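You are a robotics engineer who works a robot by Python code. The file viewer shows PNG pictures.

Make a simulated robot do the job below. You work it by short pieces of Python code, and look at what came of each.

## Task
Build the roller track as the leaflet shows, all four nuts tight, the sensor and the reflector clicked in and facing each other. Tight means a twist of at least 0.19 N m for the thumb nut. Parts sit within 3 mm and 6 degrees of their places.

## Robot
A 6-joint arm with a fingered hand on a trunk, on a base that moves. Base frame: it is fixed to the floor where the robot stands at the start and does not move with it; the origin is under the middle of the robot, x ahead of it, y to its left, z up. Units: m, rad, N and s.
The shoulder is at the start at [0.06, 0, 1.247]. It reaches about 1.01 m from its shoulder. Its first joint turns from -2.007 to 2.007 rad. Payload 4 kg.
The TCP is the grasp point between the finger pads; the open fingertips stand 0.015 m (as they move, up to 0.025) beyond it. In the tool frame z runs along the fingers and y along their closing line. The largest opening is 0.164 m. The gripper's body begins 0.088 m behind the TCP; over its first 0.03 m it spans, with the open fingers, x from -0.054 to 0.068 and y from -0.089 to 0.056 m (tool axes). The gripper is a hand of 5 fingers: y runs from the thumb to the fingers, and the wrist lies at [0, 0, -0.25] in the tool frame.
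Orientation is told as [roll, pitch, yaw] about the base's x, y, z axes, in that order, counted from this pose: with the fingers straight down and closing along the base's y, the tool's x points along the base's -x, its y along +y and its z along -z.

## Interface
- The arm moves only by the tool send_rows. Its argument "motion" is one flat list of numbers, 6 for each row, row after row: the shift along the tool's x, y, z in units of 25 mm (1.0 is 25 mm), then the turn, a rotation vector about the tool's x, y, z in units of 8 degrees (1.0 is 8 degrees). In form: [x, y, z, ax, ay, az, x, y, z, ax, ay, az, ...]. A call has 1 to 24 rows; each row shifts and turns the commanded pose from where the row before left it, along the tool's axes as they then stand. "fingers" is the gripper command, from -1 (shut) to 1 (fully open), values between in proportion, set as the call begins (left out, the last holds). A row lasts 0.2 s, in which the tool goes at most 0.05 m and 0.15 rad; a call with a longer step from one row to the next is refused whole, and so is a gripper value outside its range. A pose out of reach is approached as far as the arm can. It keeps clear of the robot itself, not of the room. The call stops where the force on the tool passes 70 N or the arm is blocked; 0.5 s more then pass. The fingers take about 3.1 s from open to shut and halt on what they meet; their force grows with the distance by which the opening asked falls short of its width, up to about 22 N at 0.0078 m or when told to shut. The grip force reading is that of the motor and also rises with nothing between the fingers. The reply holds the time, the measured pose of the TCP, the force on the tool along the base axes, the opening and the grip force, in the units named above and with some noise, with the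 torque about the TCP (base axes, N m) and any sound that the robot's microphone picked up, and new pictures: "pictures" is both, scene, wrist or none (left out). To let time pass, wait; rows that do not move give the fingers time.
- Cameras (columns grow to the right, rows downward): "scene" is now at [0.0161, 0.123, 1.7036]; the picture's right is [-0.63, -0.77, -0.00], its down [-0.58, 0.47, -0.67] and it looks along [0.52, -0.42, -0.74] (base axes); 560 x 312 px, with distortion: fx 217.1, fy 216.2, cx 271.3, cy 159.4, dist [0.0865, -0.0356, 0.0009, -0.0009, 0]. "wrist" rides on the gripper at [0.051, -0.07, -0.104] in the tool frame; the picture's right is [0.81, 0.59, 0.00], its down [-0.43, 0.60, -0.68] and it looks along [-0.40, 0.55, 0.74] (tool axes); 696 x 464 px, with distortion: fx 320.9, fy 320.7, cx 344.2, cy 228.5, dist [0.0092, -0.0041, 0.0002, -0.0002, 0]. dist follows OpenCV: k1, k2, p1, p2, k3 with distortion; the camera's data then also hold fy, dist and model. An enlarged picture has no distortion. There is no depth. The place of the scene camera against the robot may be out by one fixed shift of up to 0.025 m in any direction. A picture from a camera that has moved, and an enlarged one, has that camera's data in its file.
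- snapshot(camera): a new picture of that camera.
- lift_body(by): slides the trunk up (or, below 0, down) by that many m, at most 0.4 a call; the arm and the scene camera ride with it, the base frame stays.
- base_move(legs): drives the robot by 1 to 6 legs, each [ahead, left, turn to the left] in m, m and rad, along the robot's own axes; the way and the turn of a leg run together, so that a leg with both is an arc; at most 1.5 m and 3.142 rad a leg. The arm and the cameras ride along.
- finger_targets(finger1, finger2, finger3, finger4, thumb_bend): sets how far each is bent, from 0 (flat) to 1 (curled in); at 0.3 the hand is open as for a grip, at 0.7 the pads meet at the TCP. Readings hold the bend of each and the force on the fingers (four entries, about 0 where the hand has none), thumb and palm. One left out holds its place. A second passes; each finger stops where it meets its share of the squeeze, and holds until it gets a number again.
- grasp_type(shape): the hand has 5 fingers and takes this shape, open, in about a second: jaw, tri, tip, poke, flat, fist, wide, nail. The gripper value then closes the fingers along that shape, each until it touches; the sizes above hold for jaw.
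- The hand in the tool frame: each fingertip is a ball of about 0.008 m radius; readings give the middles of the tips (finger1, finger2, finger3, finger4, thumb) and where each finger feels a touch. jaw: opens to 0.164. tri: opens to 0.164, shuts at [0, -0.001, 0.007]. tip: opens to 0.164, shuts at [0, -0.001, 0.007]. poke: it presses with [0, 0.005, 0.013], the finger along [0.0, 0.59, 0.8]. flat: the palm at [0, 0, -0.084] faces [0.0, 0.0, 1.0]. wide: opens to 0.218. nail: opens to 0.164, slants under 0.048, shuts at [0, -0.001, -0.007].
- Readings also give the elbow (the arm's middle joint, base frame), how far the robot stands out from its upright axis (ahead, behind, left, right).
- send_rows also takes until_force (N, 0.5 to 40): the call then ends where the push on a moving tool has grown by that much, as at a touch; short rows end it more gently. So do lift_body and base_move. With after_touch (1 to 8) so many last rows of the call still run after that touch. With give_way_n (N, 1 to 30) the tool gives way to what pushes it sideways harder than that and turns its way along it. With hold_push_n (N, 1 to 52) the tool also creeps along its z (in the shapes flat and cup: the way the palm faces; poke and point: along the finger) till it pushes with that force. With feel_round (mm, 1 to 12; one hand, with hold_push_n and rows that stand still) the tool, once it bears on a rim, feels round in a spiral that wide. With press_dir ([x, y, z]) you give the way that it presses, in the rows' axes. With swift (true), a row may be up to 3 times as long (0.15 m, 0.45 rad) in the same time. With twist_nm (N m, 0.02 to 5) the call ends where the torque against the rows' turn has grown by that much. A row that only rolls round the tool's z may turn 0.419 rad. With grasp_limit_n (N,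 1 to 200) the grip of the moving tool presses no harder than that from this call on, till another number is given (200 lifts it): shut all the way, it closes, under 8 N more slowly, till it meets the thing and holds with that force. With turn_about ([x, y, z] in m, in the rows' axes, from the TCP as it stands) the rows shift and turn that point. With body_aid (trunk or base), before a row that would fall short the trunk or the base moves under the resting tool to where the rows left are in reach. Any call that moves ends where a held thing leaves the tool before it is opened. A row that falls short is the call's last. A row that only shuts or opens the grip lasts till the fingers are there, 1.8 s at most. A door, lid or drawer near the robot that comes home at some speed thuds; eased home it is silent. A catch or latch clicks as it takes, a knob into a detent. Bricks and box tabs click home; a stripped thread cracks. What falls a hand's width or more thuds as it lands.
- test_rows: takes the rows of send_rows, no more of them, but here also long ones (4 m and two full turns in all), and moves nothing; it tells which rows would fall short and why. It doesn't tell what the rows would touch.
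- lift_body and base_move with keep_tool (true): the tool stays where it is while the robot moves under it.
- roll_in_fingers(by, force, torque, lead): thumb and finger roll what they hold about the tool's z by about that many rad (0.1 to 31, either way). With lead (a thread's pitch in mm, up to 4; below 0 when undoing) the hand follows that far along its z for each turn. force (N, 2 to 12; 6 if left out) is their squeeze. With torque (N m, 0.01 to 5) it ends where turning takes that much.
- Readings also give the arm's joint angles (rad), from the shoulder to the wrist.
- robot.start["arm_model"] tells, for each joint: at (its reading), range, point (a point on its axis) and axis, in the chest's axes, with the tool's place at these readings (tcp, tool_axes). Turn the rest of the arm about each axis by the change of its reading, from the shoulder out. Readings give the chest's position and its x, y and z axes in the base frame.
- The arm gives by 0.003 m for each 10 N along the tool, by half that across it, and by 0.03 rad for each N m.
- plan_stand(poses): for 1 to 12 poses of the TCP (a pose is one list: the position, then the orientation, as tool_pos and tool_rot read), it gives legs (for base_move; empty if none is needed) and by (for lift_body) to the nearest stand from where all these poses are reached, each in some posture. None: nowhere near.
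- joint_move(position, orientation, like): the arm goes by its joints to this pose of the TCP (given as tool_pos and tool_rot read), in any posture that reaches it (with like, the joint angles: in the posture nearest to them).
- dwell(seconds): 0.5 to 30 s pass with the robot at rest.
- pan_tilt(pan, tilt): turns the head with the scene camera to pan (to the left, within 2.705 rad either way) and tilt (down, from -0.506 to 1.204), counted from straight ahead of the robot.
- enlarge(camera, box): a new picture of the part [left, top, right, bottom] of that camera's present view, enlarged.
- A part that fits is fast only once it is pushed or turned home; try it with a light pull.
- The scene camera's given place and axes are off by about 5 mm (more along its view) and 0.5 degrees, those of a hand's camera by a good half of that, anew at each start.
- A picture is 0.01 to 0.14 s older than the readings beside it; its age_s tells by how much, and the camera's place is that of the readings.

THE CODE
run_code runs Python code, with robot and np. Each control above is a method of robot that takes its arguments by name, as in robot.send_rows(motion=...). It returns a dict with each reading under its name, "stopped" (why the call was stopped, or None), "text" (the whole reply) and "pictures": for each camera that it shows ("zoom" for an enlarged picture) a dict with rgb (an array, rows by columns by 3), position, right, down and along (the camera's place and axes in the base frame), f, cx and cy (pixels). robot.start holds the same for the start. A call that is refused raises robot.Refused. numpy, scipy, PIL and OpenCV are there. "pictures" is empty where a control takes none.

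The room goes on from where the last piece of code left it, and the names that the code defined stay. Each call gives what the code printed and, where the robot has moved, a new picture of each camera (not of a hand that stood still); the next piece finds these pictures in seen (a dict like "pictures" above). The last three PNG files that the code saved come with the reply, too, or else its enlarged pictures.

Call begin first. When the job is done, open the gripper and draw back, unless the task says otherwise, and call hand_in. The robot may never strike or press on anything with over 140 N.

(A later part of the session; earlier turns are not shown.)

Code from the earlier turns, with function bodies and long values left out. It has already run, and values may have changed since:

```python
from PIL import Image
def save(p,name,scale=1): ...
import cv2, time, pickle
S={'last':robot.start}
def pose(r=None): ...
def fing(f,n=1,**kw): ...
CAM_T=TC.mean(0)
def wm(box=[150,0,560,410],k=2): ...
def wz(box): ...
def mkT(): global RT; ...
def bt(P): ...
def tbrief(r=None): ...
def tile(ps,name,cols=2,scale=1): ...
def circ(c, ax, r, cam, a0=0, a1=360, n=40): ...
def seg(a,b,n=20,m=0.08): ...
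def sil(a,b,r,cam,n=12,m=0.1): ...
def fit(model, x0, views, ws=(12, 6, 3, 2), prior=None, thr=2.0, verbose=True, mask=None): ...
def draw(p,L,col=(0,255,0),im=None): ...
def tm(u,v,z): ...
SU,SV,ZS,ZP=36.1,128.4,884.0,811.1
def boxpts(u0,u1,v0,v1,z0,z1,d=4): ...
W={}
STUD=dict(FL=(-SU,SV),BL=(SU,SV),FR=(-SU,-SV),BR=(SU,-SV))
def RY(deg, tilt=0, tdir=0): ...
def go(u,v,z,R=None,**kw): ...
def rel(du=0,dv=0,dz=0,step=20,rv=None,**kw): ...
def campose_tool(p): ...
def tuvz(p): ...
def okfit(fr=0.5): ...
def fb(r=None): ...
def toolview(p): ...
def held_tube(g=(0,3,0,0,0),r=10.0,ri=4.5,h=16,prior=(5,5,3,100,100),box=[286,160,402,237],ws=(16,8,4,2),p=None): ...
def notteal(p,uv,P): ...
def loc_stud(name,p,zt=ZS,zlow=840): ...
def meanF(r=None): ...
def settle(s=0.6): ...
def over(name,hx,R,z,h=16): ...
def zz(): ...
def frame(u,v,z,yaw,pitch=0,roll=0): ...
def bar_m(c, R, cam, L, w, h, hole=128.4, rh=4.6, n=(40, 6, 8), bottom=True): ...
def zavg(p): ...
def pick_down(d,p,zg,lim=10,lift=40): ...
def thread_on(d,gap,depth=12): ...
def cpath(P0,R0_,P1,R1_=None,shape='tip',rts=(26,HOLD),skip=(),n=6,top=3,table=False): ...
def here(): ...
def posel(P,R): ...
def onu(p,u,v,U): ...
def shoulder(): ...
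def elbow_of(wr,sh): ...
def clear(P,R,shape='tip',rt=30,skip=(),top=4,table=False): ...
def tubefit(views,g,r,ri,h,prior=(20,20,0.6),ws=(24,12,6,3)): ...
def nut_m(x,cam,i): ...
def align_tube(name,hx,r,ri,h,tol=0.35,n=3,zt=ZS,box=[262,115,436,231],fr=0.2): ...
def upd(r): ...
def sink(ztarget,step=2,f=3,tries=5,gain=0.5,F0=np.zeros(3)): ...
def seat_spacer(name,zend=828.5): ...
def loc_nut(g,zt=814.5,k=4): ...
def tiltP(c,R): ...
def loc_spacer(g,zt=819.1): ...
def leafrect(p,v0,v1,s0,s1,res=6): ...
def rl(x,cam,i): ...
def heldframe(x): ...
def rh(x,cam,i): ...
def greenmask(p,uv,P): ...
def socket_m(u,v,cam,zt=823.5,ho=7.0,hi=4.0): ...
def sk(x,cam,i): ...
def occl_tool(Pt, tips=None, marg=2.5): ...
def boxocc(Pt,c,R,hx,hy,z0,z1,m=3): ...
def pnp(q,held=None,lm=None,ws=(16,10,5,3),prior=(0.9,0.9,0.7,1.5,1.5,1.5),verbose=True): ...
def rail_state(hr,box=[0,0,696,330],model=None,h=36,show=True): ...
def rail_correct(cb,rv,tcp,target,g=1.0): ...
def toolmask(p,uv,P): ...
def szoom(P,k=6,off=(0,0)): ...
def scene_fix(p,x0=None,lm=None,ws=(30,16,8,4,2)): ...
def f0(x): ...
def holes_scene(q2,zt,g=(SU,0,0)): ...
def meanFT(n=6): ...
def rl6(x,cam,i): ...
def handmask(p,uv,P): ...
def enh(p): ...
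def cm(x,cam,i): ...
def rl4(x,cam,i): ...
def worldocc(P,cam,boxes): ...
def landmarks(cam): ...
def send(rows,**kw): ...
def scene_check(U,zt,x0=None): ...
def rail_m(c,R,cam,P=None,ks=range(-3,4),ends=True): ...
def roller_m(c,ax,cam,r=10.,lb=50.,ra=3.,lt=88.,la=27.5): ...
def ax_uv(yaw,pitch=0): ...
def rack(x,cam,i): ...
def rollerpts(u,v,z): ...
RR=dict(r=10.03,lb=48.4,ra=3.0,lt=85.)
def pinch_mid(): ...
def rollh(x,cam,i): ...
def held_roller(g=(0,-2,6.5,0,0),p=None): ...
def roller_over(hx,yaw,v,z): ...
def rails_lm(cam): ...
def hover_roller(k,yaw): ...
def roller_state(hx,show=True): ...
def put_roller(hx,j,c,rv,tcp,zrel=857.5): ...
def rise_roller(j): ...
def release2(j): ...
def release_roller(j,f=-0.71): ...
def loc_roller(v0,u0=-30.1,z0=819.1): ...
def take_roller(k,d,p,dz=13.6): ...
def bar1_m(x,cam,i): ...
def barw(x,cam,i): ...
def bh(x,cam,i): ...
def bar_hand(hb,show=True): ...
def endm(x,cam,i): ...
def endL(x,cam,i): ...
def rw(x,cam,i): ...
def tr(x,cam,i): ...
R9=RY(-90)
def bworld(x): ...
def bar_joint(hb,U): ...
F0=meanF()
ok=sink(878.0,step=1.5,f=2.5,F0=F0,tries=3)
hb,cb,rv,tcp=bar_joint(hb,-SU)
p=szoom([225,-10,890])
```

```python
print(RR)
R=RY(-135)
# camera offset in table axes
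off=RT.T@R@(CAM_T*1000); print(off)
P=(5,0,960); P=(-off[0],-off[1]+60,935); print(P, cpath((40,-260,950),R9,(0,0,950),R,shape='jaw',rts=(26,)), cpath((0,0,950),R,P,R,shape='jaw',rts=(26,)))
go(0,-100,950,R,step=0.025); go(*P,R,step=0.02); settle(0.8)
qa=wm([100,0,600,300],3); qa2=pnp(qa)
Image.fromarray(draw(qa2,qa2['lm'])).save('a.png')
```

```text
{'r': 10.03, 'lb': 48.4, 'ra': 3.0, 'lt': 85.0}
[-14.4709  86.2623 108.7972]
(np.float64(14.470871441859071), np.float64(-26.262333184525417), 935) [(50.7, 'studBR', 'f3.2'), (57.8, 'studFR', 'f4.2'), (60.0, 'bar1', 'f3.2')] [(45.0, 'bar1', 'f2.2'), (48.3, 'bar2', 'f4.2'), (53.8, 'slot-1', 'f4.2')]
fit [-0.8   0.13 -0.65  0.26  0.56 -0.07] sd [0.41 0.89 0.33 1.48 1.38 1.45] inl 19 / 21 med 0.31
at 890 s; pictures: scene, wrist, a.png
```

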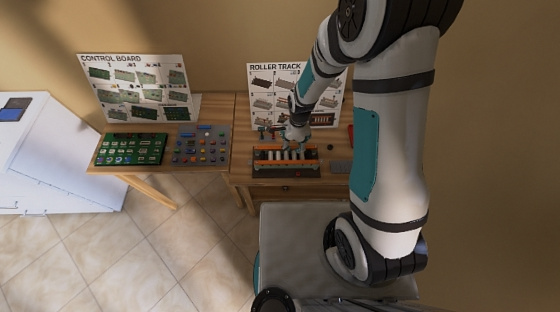

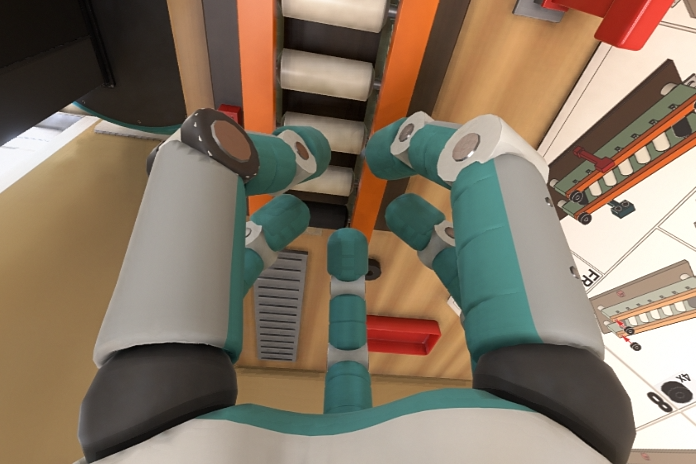

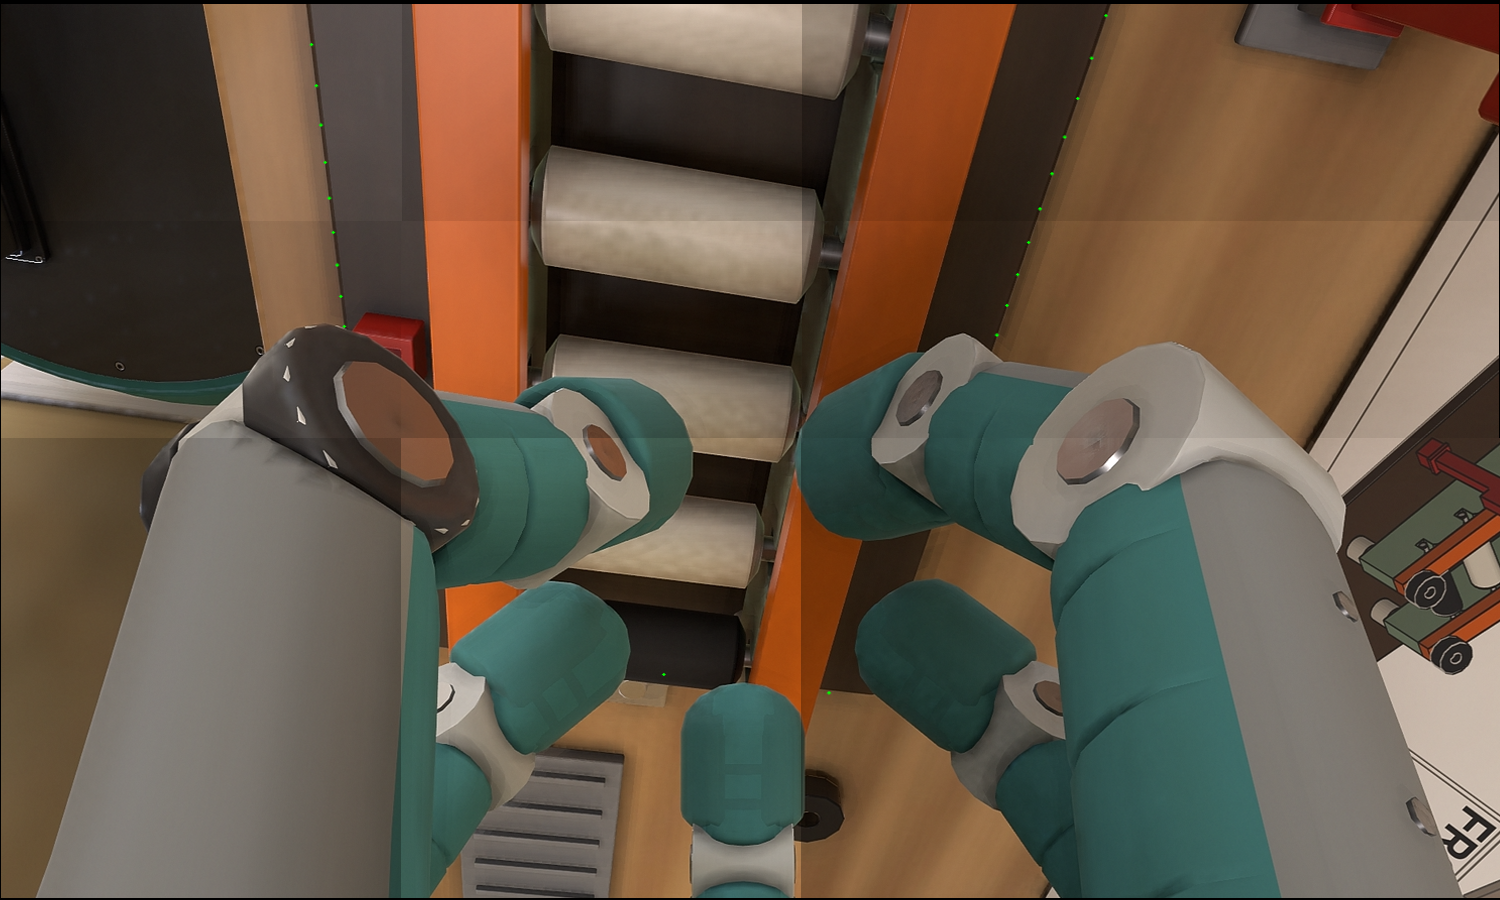

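```python
fing(0.3)
def rollers_fit(q,js):
    out={}; im=None
    for j in js:
        def m(x,cam,i):
            c=tm(x[0],x[1],x[2]); ax=RT@np.array([1.,0,0]); f=lambda s: c+ax*s/1000
            return sil(f(-24.2),f(24.2),0.01003,cam,16,0.05)+[circ(f(s*24.2),ax,0.01003,cam,-75,75,20) for s in(1,-1)]
        best=None
        for u0 in(-1.5,0,1.5):
            x=fit(m,[u0,34*j,857],[q],ws=(5,4,3,2),prior=(3,1,1),mask=handmask,thr=1.0,verbose=False)
            if best is None or S['fit']['inl']>best[0]: best=(S['fit']['inl'],x)
        out[j]=best[1]; print(j,np.round(best[1],2),best[0]); im=draw(q,m(best[1],q['position'],0),(0,255,0),im)
    return out,im
go(14.5,40,935,R,step=0.02); settle(0.8)
qa=wm([150,0,520,300],3); qa2=pnp(qa); o1,im1=rollers_fit(qa2,[3,2,1,0,-1])
go(14.5,-70,935,R,step=0.02); settle(0.8)
qb=wm([150,0,520,300],3); qb2=pnp(qb); o2,im2=rollers_fit(qb2,[0,-1,-2,-3])
Image.fromarray(np.hstack([im1[:,200:1000],im2[:,200:1000]])).save('a.png')
```

```text
fit [ 0.55 -0.31  1.05 -0.88 -0.72 -0.43] sd [0.38 0.36 0.3  1.21 1.25 0.97] inl 117 / 123 med 0.27
3 [  1.22 102.61 856.68] 31
2 [ -0.18  67.95 856.87] 57
1 [ -1.4   33.68 857.14] 39
0 [ -1.36   0.16 856.69] 69
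-1 [  1.68 -33.71 857.01] 65
fit [-0.97  0.02 -0.52  0.39  0.26 -0.28] sd [0.3  0.3  0.27 1.18 1.12 1.07] inl 124 / 134 med 0.16
0 [ -1.22   0.1  856.99] 15
-1 [  0.45 -33.73 857.2 ] 46
-2 [ -0.13 -68.44 857.16] 67
-3 [   0.6  -101.85  856.71] 39
at 897 s; pictures: scene, wrist, a.png
```

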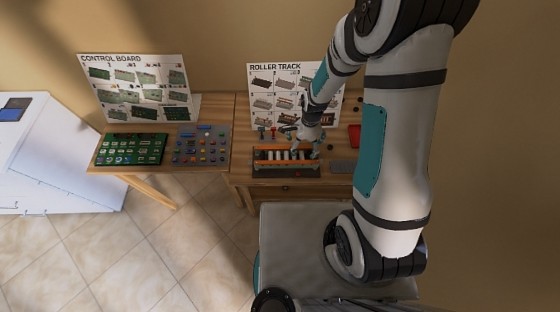

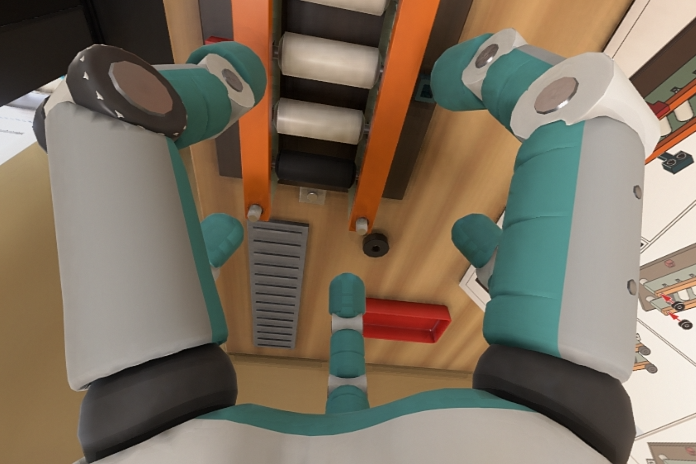

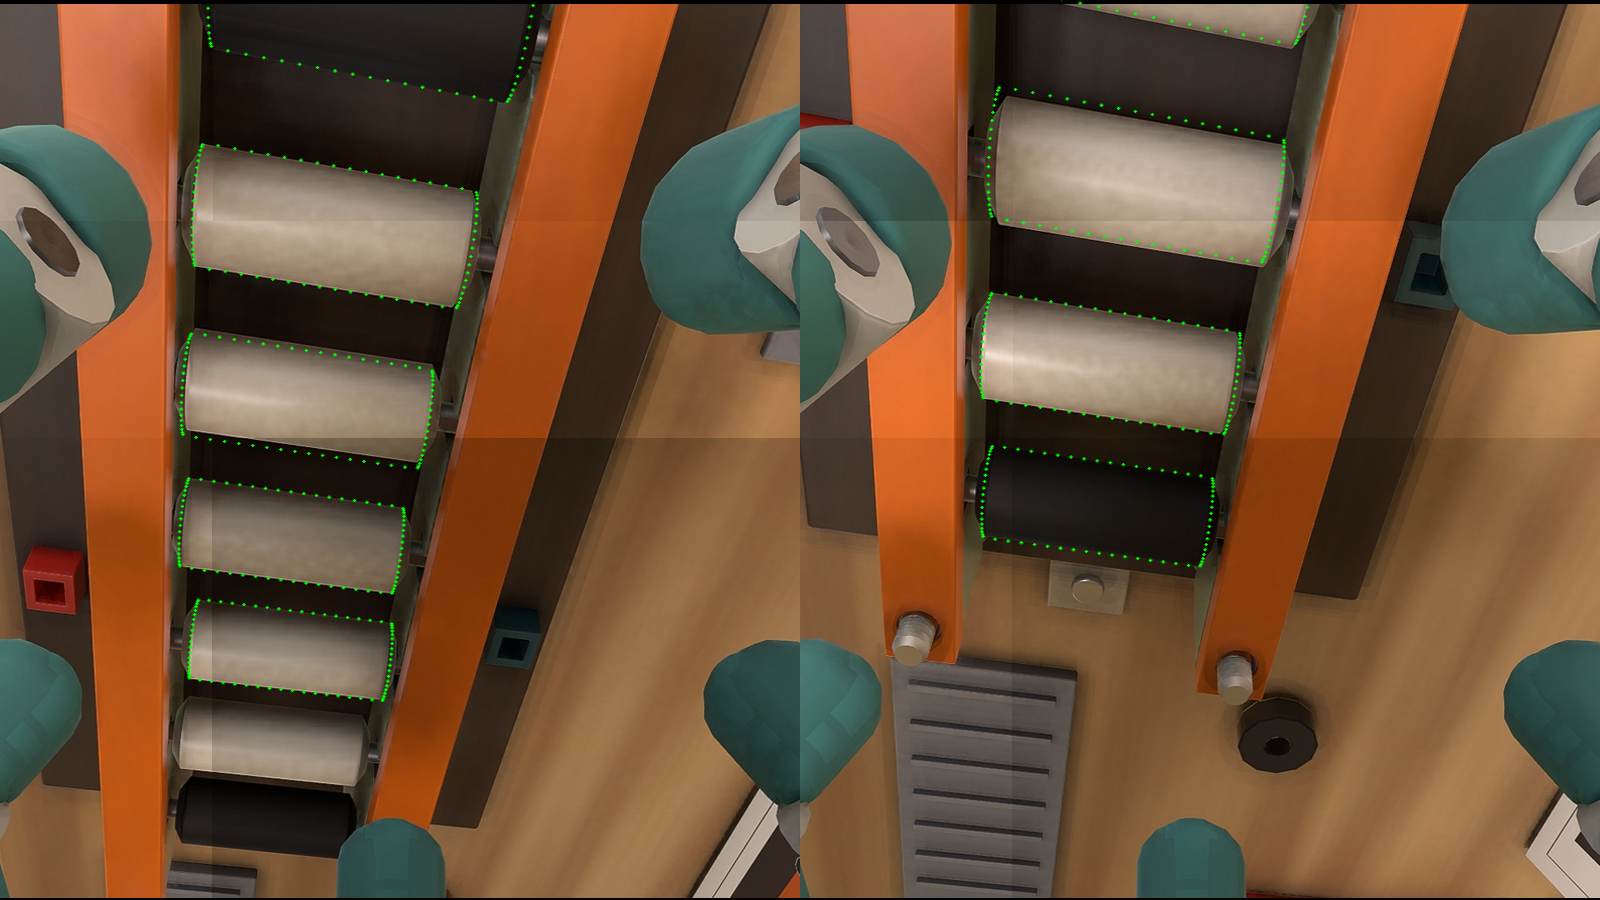

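```python
fing(-0.5); fb()
R=RY(-135)
print(cpath((14,-70,935),R,(69.6,-209.7,935),R,shape='jaw',rts=(28,)), cpath((69.6,-209.7,935),R,(69.6,-209.7,816),R,shape='jaw',rts=(28,),skip=('nut1',)))
go(69.6,-209.7,935,R,step=0.025); go(69.6,-209.7,850,R,step=0.015); settle(0.8)
s,p,im=loc_nut((69.6,-209.7)); print(tuvz(p)); Image.fromarray(cv2.resize(im,None,fx=1.6,fy=1.6)).save('a.png')
```

```text
w 0.0409 g 0.1 ff [0.0, 0.0, 0.0, 0.1, 0.0, 0.0] tips [[25.0, -9.5, 6.6], [16.3, 22.9, 6.0], [-15.7, 23.3, 5.9], [-27.0, -9.0, 5.9], [-0.1, -27.6, 6.8]]
[(35.7, 'studBR', 'f3.2'), (45.0, 'bar1', 'f2.2'), (47.6, 'bar2', 'f4.2')] [(16.5, 'railB', 'f5.0'), (16.7, 'bar1', 'f5.0'), (21.9, 'plate', 'f1.1')]
fit [  70.25 -210.02  814.62] sd [0.09 0.29 0.42] inl 41 / 72 med 0.7
[  69.6293 -208.2381  848.3227]
at 903 s; pictures: scene, wrist, a.png
```

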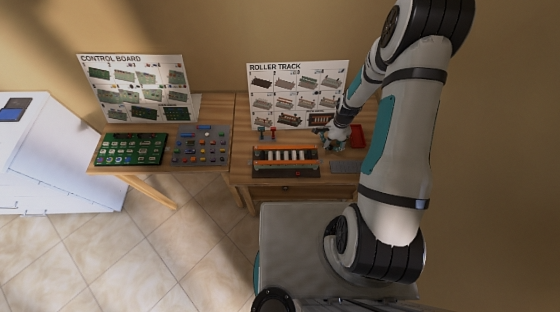

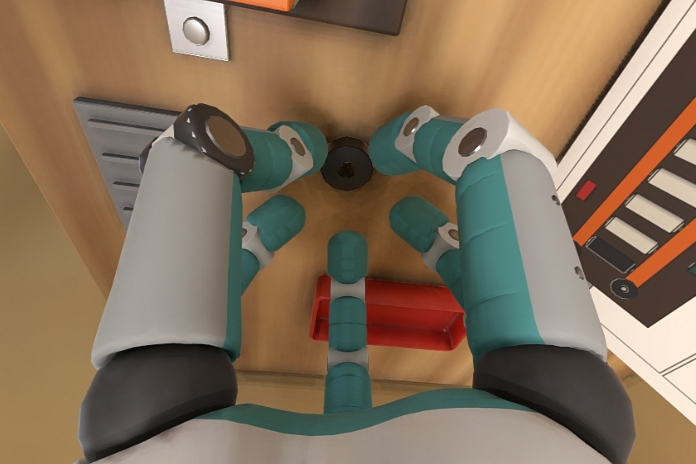

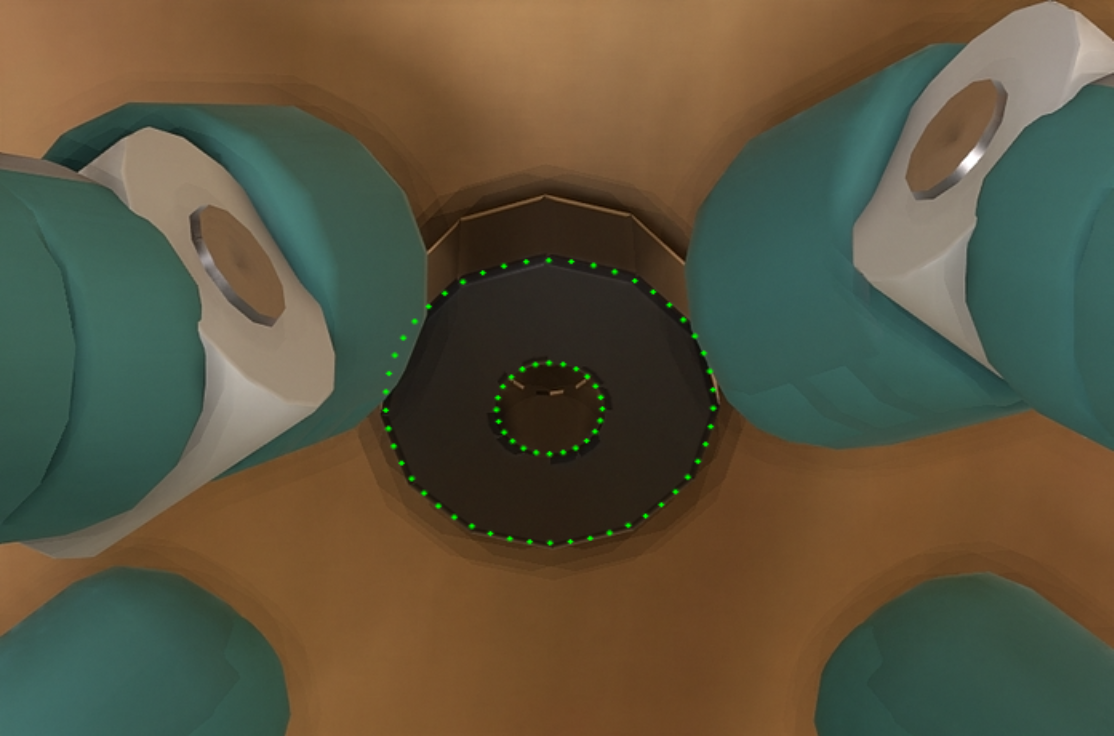

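```python
def take_nut(s,p,lim=8,up=1.0):
    d=s[:2]-tuvz(p)[:2]; assert np.abs(d).max()<8
    rel(d[0],d[1],830-zavg(p),step=6)
    r=rel(0,0,-10,step=3,until_force=3); assert not r['stopped']
    r=rel(0,0,-8,step=1.2,until_force=1.5); tbrief(); assert r['stopped'] and zz()<818.5
    rel(0,0,up,step=1)
    fing(-1,grasp_limit_n=lim); send([[0]*6]*2); fb(); print(meanF())
    rel(0,0,8,step=3); rel(0,0,25,step=8); settle(0.6); fb()
take_nut(s,p)
hx,p,im=held_tube((0,0,1.5,0,0),r=13.2,ri=4.3,h=11.5,box=[276,150,416,243]); Image.fromarray(cv2.resize(im,None,fx=1.6,fy=1.6)).save('a.png')
```

```text
STOP: stopped in row 6: the force on the tool changed by as much a
t 907.4 uvz [  70.1 -210.   815.4] rot [0.002, -0.005, -2.523] F [-0.2, 0.0, 1.3] T [0.04, -0.03, -0.02] w 0.0409 g 0.1
w 0.0196 g 8.6 ff [6.4, 7.8, 7.5, 5.9, 9.1, 0.1] tips [[17.8, -6.0, 6.3], [10.1, 16.0, 7.1], [-9.7, 14.8, 7.0], [-15.5, -6.4, 6.3], [0.4, -17.8, 7.4]]
[-0.0595 -0.1829  0.74  ]
w 0.0199 g 8.2 ff [7.3, 8.1, 8.2, 6.2, 9.4, 0.1] tips [[17.8, -6.0, 6.3], [10.1, 16.0, 7.1], [-9.7, 14.8, 7.0], [-15.6, -4.7, 5.8], [0.4, -17.8, 7.4]]
fit [ 2.15 -0.15 -1.07 72.42 52.92] sd [ 0.37  0.62  0.94 24.7  17.61] inl 36 / 132 med 0.54
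at 913 s; pictures: scene, wrist, a.png
```

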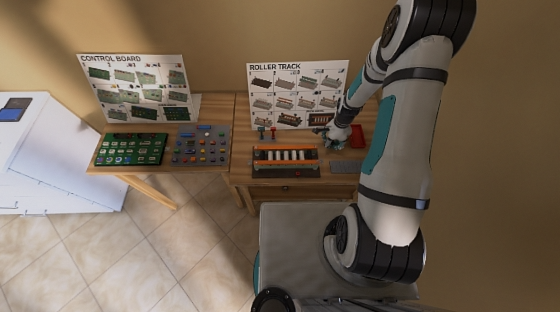

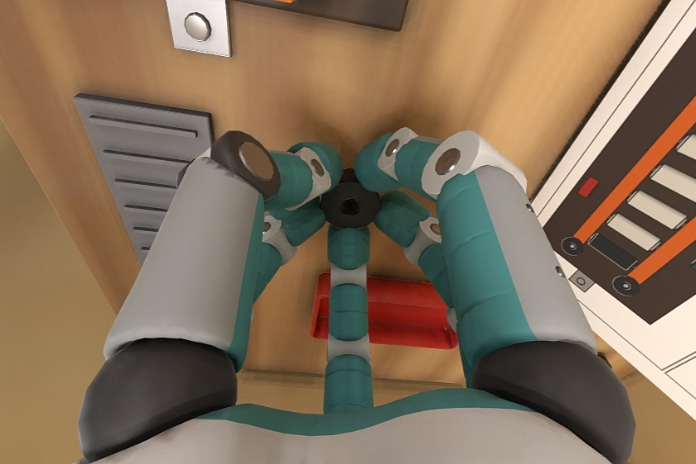

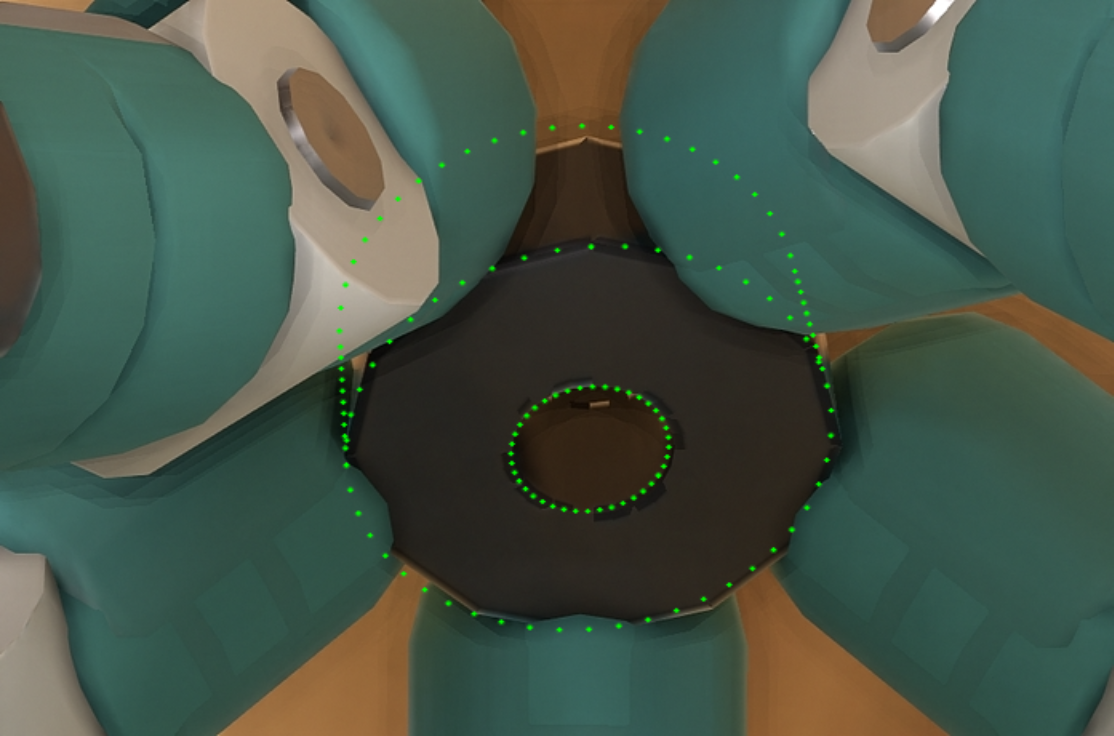

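```python
NP=dict(R=13.5,h=11.5,ri=4.3)
def nut_m(c,Rm,phi,cam,R=13.5,h=11.5,ri=4.3,n=5):
    # c top centre, Rm[:,2] up
    a=phi/1000+np.arange(13)*np.pi/6; V=[c+Rm@np.array([np.cos(t),np.sin(t),0])*R/1000 for t in a]; dn=-Rm[:,2]*h/1000
    L=[seg(V[k],V[k+1],n,0.15) for k in range(12)]
    l=Rm.T@(cam-c); az=np.arctan2(l[1],l[0]); k0=int(np.round((az-S.get('nphi',0)/1000)/(np.pi/6)-0.5))
    for k in range(k0-2,k0+3):
        L.append(seg(V[k%12]+dn,V[k%12+1]+dn,n,0.15))
    L.append(circ(c,Rm[:,2],ri/1000,cam,n=36))
    return L
def nh(x,cam,i):
    c,Rm=heldframe([x[0],x[1],x[2],x[3],x[4],0]); return nut_m(c,Rm,x[5],cam,R=x[6] if len(x)>6 else NP['R'],h=x[7] if len(x)>6 else NP['h'],ri=x[8] if len(x)>6 else NP['ri'])
def held_nut(g,p=None,free=False,pz=0.6,pt=20):
    p=p or wz([276,150,416,243]); q=toolview(p); best=None
    for ph in (np.arange(0,523,87) if g[5] is None else [g[5]]):
        S['nphi']=ph; x0=list(g[:5])+[ph]+([NP['R'],NP['h'],NP['ri']] if free else [])
        x=fit(nh,x0,[q],ws=(16,10,6,3),prior=[3,3,pz,pt,pt,100]+([0.5,1,0.3] if free else []),mask=notteal,thr=1.0,verbose=False)
        if best is None or S['fit']['inl']>best[0]['inl']: best=(S['fit'],x,ph)
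    S['fit'],x,S['nphi']=best; print(' nut in hand',np.round(x,2),'sd',np.round(S['fit']['sd'],2),S['fit']['inl'],'/',S['fit']['n'])
    return x,p,draw(q,nh(x,q['position'],0))
hn,p,im=held_nut([1,1,1.6,0,0,None],p=p,free=True); Image.fromarray(cv2.resize(im,None,fx=1.8,fy=1.8)).save('a.png')
```

```text
nut in hand [  1.17   1.52   1.58   2.84  -0.56 417.8   13.8   10.22   4.29] sd [ 0.27  0.39  0.58  9.99 12.25 31.54  0.1   0.39  0.06] 46 / 121
at 913 s; pictures: a.png
```

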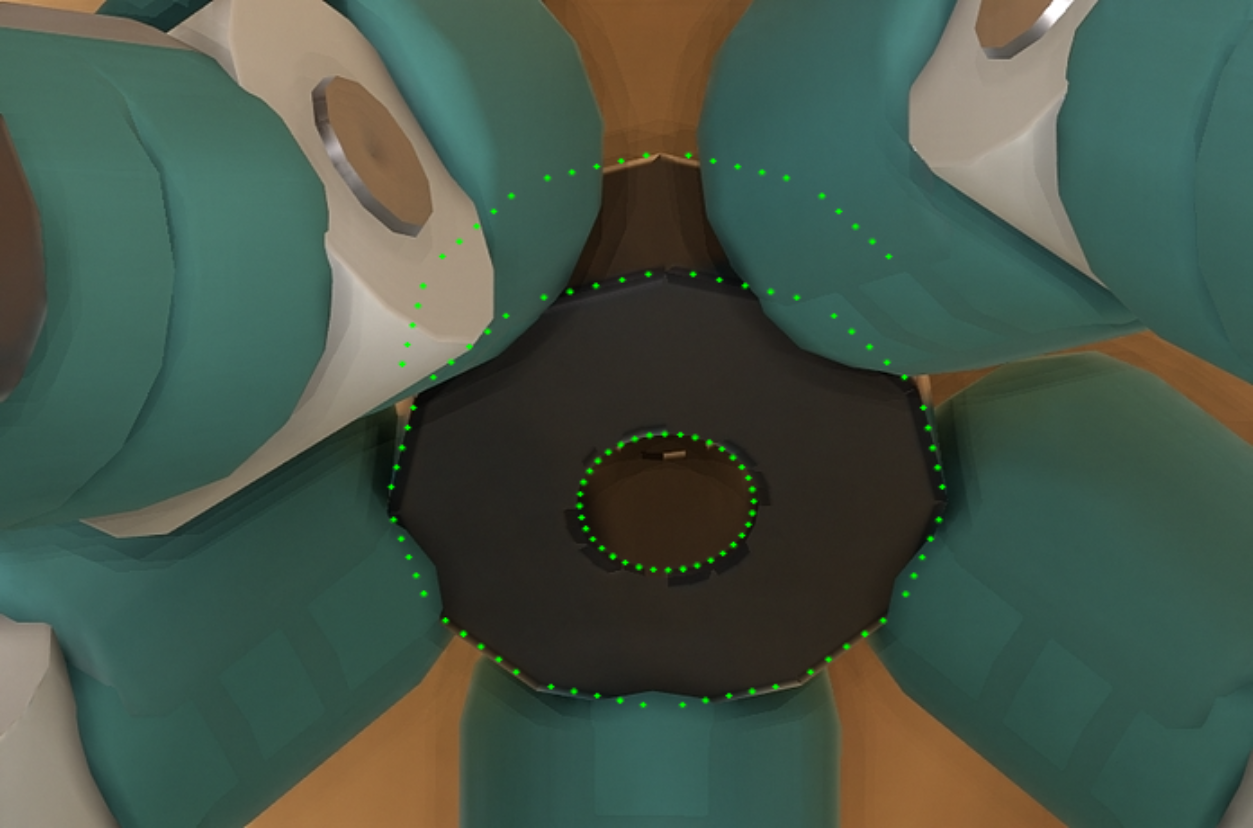

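```python
NP=dict(R=13.97,h=10.3,ri=4.35)
hn,p,im=held_nut([0.5,2.4,3.0,0,0,418],p=p,pz=0.5)
am=robot.start['arm_model']; print(am if not isinstance(am,dict) else {k:(v if k!='joints' else [(j['at'],j['range']) for j in v]) for k,v in am.items()})
print([k for k in S['last'].keys()]); print(S['last'].get('joint angles',S['last'].get('joints')))
del W['nut1']
for n in STUD:
    print(n, sorted(sum([clear(np.array([*STUD[n],888.]),RY(y),'jaw',26,skip=('stud'+n,'bar1','bar2','railB','railF'),top=2) for y in range(60,-271,-15)],[]))[:3])
```

```text
nut in hand [  0.56   2.44   2.96   3.98  -2.02 433.51] sd [ 0.18  0.25  0.38  9.11 11.06 29.74] 47 / 121
{'at': [1.1404, 0.06615, 0.0, 2.14396, -0.00017, 0.93148, -2.71102], 'range': [[-1.95477, 1.95477], [-0.31416, 2.70526], [0.0, 0.0], [0.03491, 2.56563], [-2.86234, 2.86234], [-1.41372, 1.41372], [-3.00197, 3.00197]], 'point': [[0.0598, 0.0003, -0.0997], [0.0598, 0.0003, 0.0003], [0.0627, -0.006, 0.1059], [0.0857, -0.0561, 0.3498], [0.1387, -0.1715, 0.3039], [0.2308, -0.3721, 0.14], [0.2308, -0.3721, 0.07]], 'axis': [[0.0002, -0.0003, -1.0], [0.9088, 0.4173, 0.0], [0.0, 0.0, 0.0], [0.9088, 0.4173, 0.0], [0.335, -0.7295, -0.5963], [0.9087, 0.4174, -0.0001], [0.0001, -0.0004, -1.0]], 'slides': [False, False, False, False, False, False, False], 'tcp': [0.2308, -0.3722, -0.11], 'tool_axes': [[-1.0, -0.0001, -0.0001], [-0.0001, 1.0, -0.0004], [0.0001, -0.0004, -1.0]]}
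['stopped', 'text', 'time_s', 'tool_pos', 'tool_rot', 'ft_force', 'mean force', 'wrist_torque', 'width', 'grip_force', 'shape', 'bend', 'finger forces', 'fingertips', 'touch', 'joint angles', 'elbow', 'trunk travel left (down, up)', 'robot x, y, heading', 'stands out', 'chest position', 'chest axes', 'head pan, tilt', 'pictures']
[0.182, 0.864, 0.0, 1.929, -0.01, 0.349, 0.609]
FL [(7.0, 'slot3', 'f3.2'), (7.0, 'slot3', 'f4.2'), (7.1, 'slot3', 'f2.2')]
BL [(7.0, 'slot3', 'f1.2'), (7.0, 'slot3', 'f2.2'), (7.1, 'slot3', 'f3.2')]
FR [(7.0, 'slot-3', 'f1.2'), (7.0, 'slot-3', 'f2.2'), (7.1, 'slot-3', 'f3.2')]
BR [(7.0, 'slot-3', 'f3.2'), (7.0, 'slot-3', 'f4.2'), (7.1, 'slot-3', 'f2.2')]
at 913 s; pictures: none, as the robot has not moved
```

```python
def q6(): return S['last']['joint angles'][6]
def yawnow():
    Rl=RT.T@pose()[1]; return np.degrees(np.arctan2(-Rl[0,1],Rl[1,1]))
def spin(deg,step=10,dz=0,**kw):
    # about the tool's z (positive = clockwise from above)
    n=int(np.ceil(abs(deg)/step)); return send([[0,0,dz/25/n,0,0,deg/8/n]]*n,**kw)
go(69.6,-209.7,935,RY(-135),step=0.015)
go(50,-170,935,RY(-40),step=0.02); 
hxn=np.r_[hn[:3],0,0]
over('BR',hxn,RY(60),930,h=10.3); tbrief(); print(q6(),yawnow())
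def nut_stud(name,hn,show=True):
    settle(0.8); p=wz([262,105,436,243])
    hn,_,im=held_nut(hn,p=p,pz=0.3,pt=10); okfit(0.25)
    t,R=campose_tool(p); b=bt(t+R@(np.array([hn[0],hn[1],hn[2]+10.3])/1000))*1000
    st,im2=loc_stud(name,p,zlow=876); d=st[:2]-b[:2]; print(' nut bottom',np.round(b,2),'stud',np.round(st,2),'err',np.round(d,2))
    if show: tile([im,im2],'a.png')
    return hn,d,b,st
hn,d,b,st=nut_stud('BR',hn)
```

```text
t 920.7 uvz [  38.3 -130.7  929.2] rot [0.005, -0.001, 0.869] F [0.5, 0.7, -0.5] T [-0.02, 0.02, 0.02] w 0.0198 g 7.5
-2.637 59.6751655830181
 nut in hand [  0.43   2.47   2.98   5.41  -0.4  439.23] sd [ 0.15  0.19  0.28  8.02  8.57 40.27] 44 / 121
fit [  35.86 -127.44  883.98] sd [0.14 0.3  0.55] inl 100 / 102 med 0.08
 nut bottom [  35.3  -127.43  916.9 ] stud [  35.86 -127.44  883.98] err [ 0.55 -0.01]
at 921 s; pictures: scene, wrist, a.png
```

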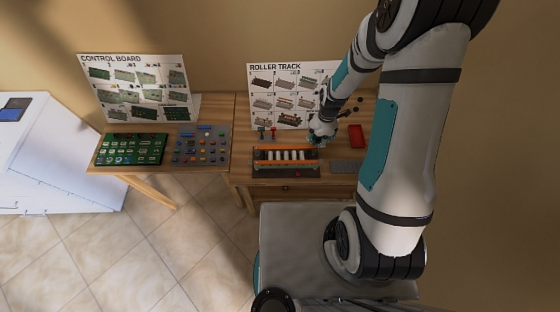

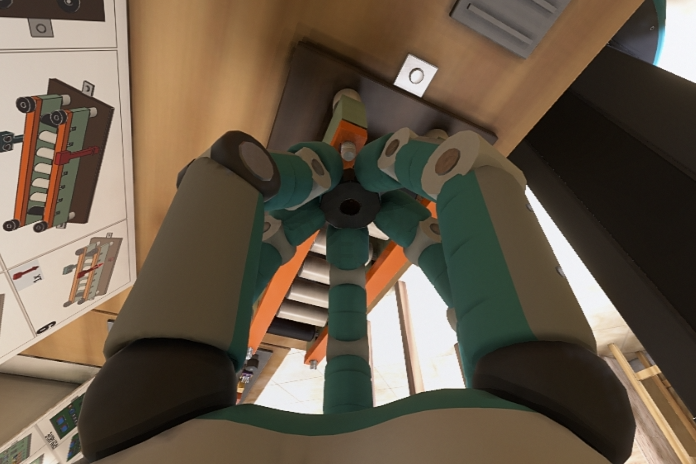

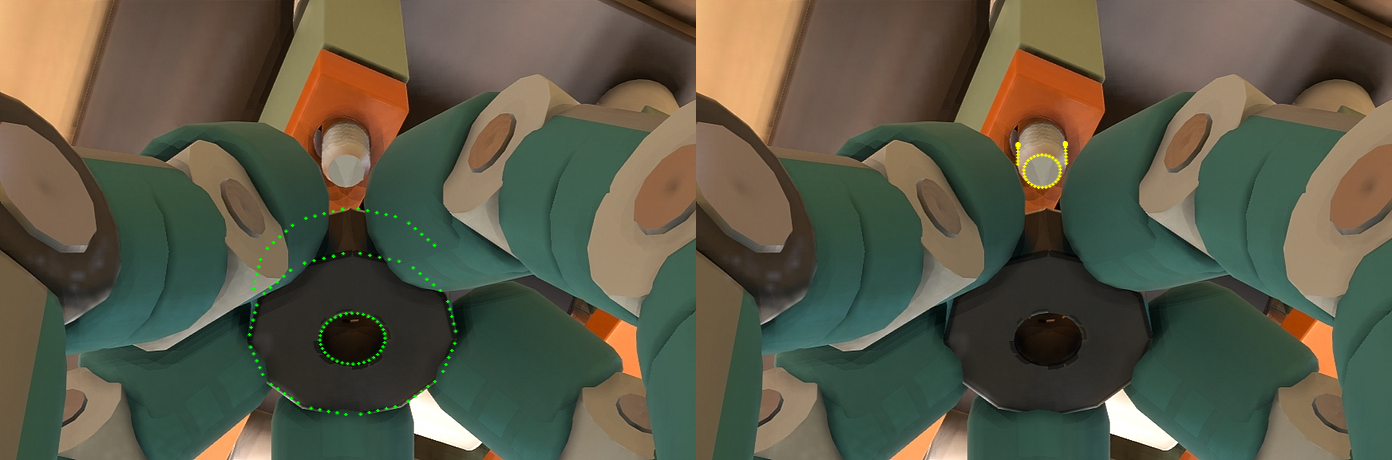

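```python
F0=meanF(); z0=zz(); zb0=b[2]
rel(d[0],d[1],-(zb0-887),step=6); settle(0.6); tbrief()
r=rel(0,0,-10,step=1.0,until_force=2.5); tbrief(); settle(0.6); print(meanF()-F0,'bottom',zz()-13.3); fb()
hn2,p,im=held_nut(hn,pz=0.5,pt=15); Image.fromarray(cv2.resize(im,None,fx=1.6,fy=1.6)).save('a.png'); print(tuvz(p))
```

```text
t 923.6 uvz [  38.2 -129.9  900.3] rot [0.003, 0.0, 0.865] F [-0.3, -0.1, 0.0] T [0.0, 0.01, 0.0] w 0.0199 g 8.1
  STOP: stopped in row 5: the force on the tool changed by as much a
t 925.1 uvz [  37.5 -130.3  896.4] rot [0.003, 0.0, 0.865] F [-0.6, 0.4, 0.9] T [-0.01, 0.0, -0.02] w 0.0199 g 7.7
[0.1751 0.335  0.85  ] bottom 883.0999999999999
w 0.0201 g 7.6 ff [7.3, 9.0, 7.1, 6.2, 9.6, 0.0] tips [[17.8, -6.0, 6.3], [10.1, 16.0, 7.1], [-10.5, 15.8, 6.8], [-15.6, -4.7, 5.8], [0.4, -17.8, 7.4]]
 nut in hand [  0.52   2.64   2.87  -1.54  -0.82 447.85] sd [ 0.18  0.26  0.38  9.67 10.02 32.45] 36 / 121
[  37.5583 -130.6235  897.8149]
at 926 s; pictures: scene, wrist, a.png
```

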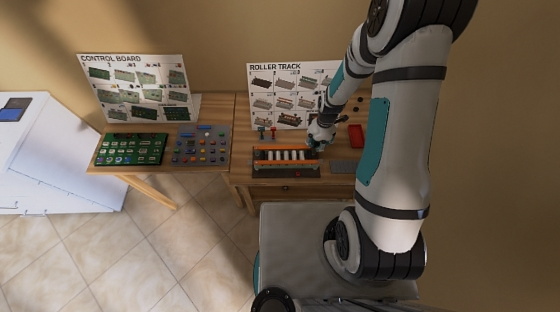

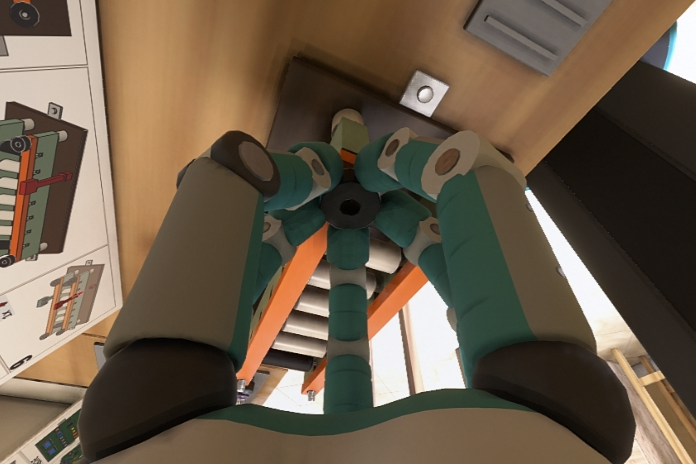

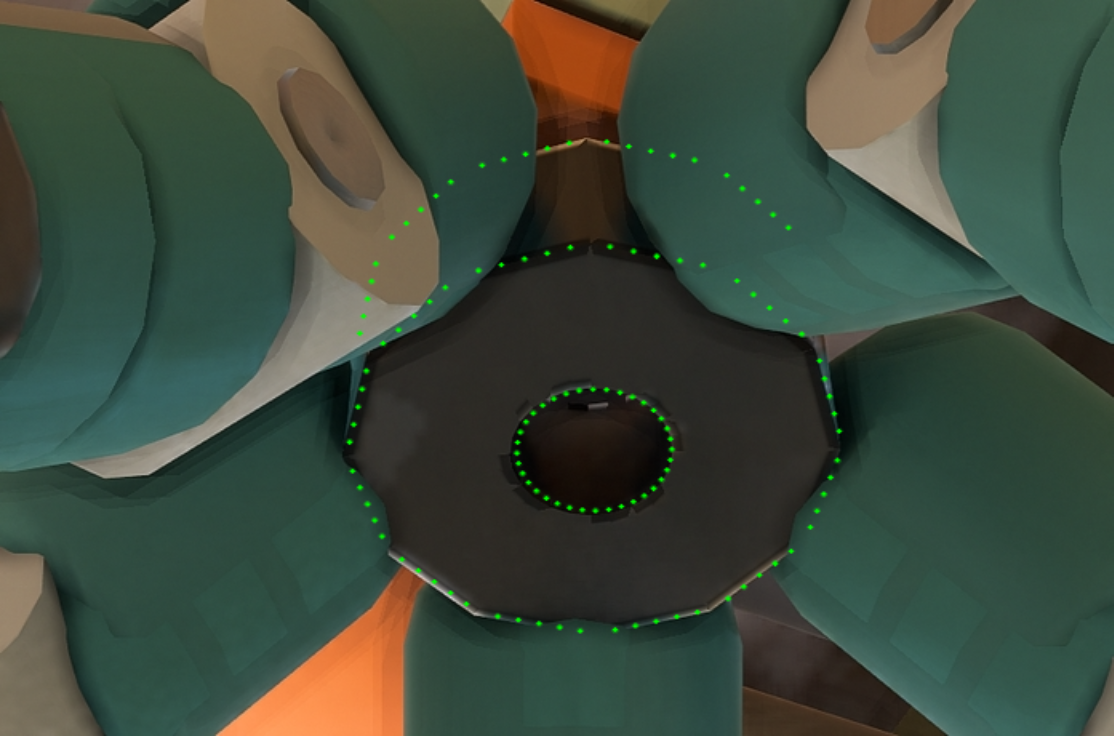

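```python
def nut_world(hn):
    q=wm([150,0,560,410],3)
    c,Rm=heldframe([*hn[:5],0]); q2=pnp(q,(c*1000,Rm,13,13,-10,0))
    t,R=campose_tool(q2); b=bt(t+R@(np.array([hn[0],hn[1],hn[2]+10.3])/1000))*1000
    print(' nut bottom',np.round(b,2),'tcp',np.round(bt(t)*1000,2)); return b,q2
b,q2=nut_world(hn); Image.fromarray(draw(q2,q2['lm'])).save('a.png')
r=rel(0,0,-1.2,step=0.6,until_force=4); print(meanFT(3), here())
```

```text
fit [ 0.24  0.39 -0.    0.08 -0.04 -0.37] sd [0.34 0.26 0.57 1.24 1.42 1.36] inl 32 / 47 med 0.2
 nut bottom [  35.38 -129.23  884.54] tcp [  37.76 -130.17  897.82]
(array([-0.0144, -0.3443,  2.1833]), array([-0.0071,  0.0021, -0.0233])) [  38.3074 -129.8729  897.4   ]
at 928 s; pictures: scene, wrist, a.png
```

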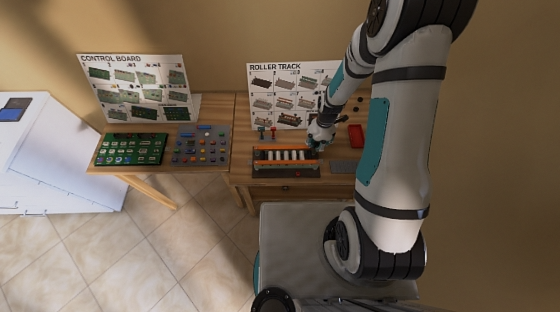

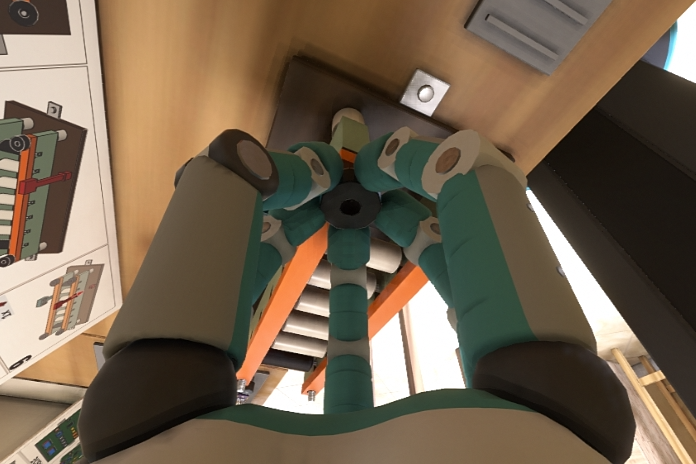

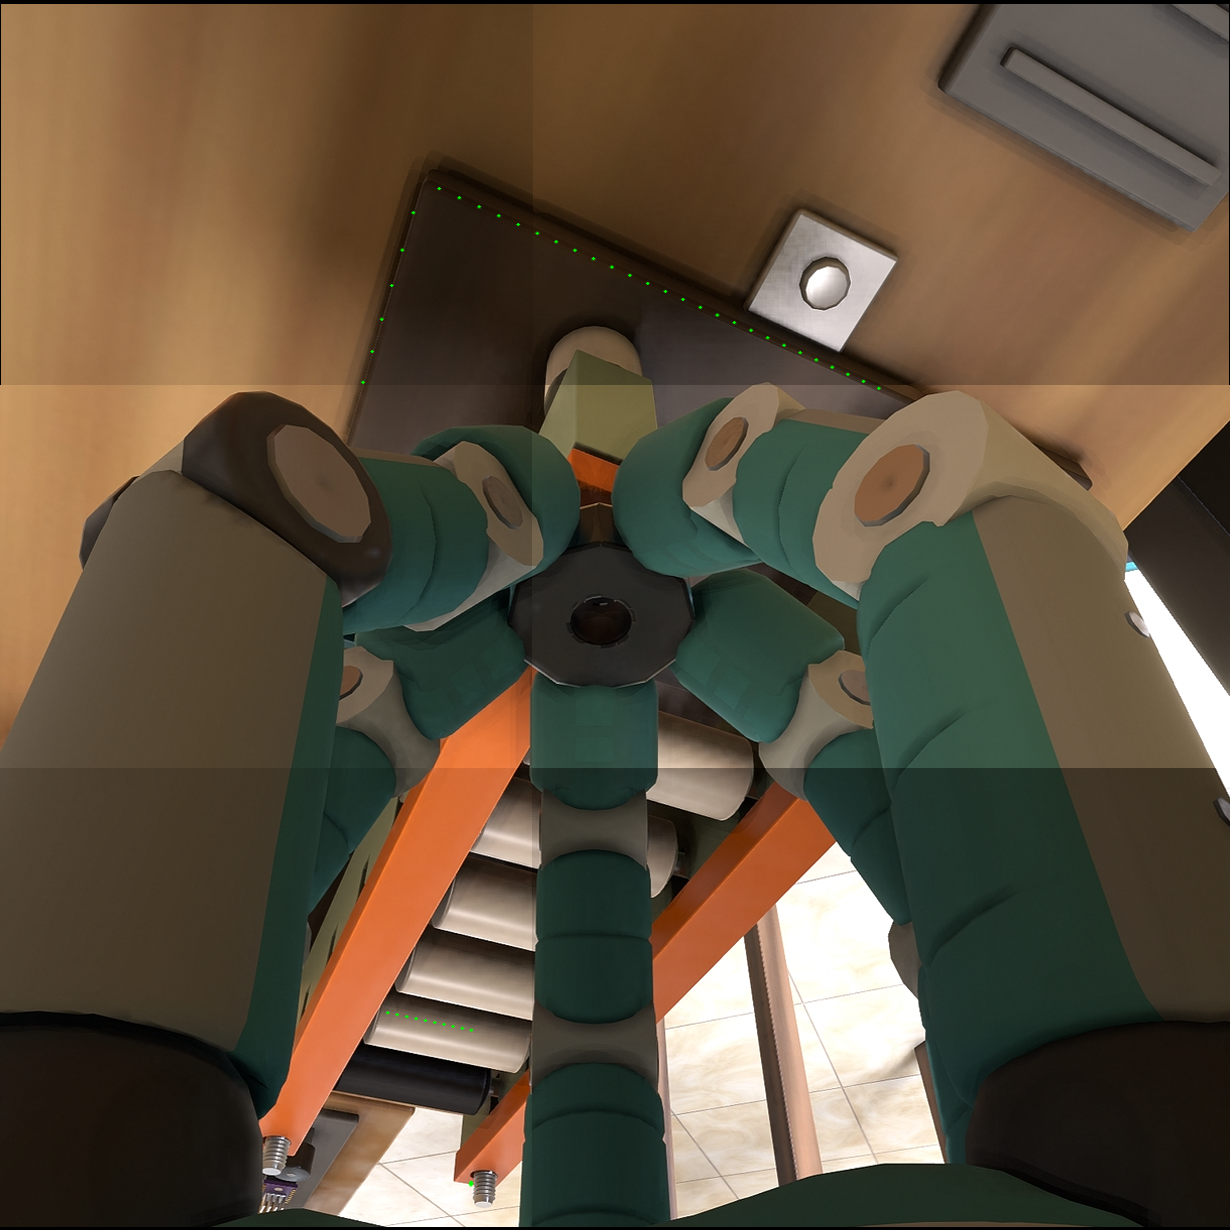

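```python
rel(0.35,0.4,1.5,step=1); rel(0.35,0.4,0,step=1); settle(0.6); b,q2=nut_world(hn)
r=rel(0,0,-6,step=0.8,until_force=3); tbrief(); print(meanFT(2), here()); b,q2=nut_world(hn)
p=wz([276,150,416,243]); save(p,'a.png')
```

```text
fit [ 0.35  0.29  0.06  0.17 -0.15 -0.22] sd [0.33 0.24 0.56 1.23 1.41 1.29] inl 34 / 43 med 0.13
 nut bottom [  36.32 -126.48  883.35] tcp [  38.7  -127.41  896.63]
  STOP: stopped in row 5: the force on the tool changed by as much a
t 931.8 uvz [  38.6 -128.5  896.9] rot [0.003, 0.0, 0.865] F [-1.0, -0.6, 0.4] T [0.03, 0.0, 0.0] w 0.0197 g 7.6
(array([0.3302, 0.1438, 1.02  ]), array([ 0.0099,  0.0017, -0.01  ])) [  38.5597 -128.4079  897.    ]
fit [ 0.37  0.25  0.05  0.13 -0.21 -0.04] sd [0.33 0.24 0.56 1.23 1.42 1.37] inl 30 / 41 med 0.17
 nut bottom [  36.19 -126.95  882.96] tcp [  38.57 -127.88  896.23]
at 933 s; pictures: scene, wrist, a.png
```

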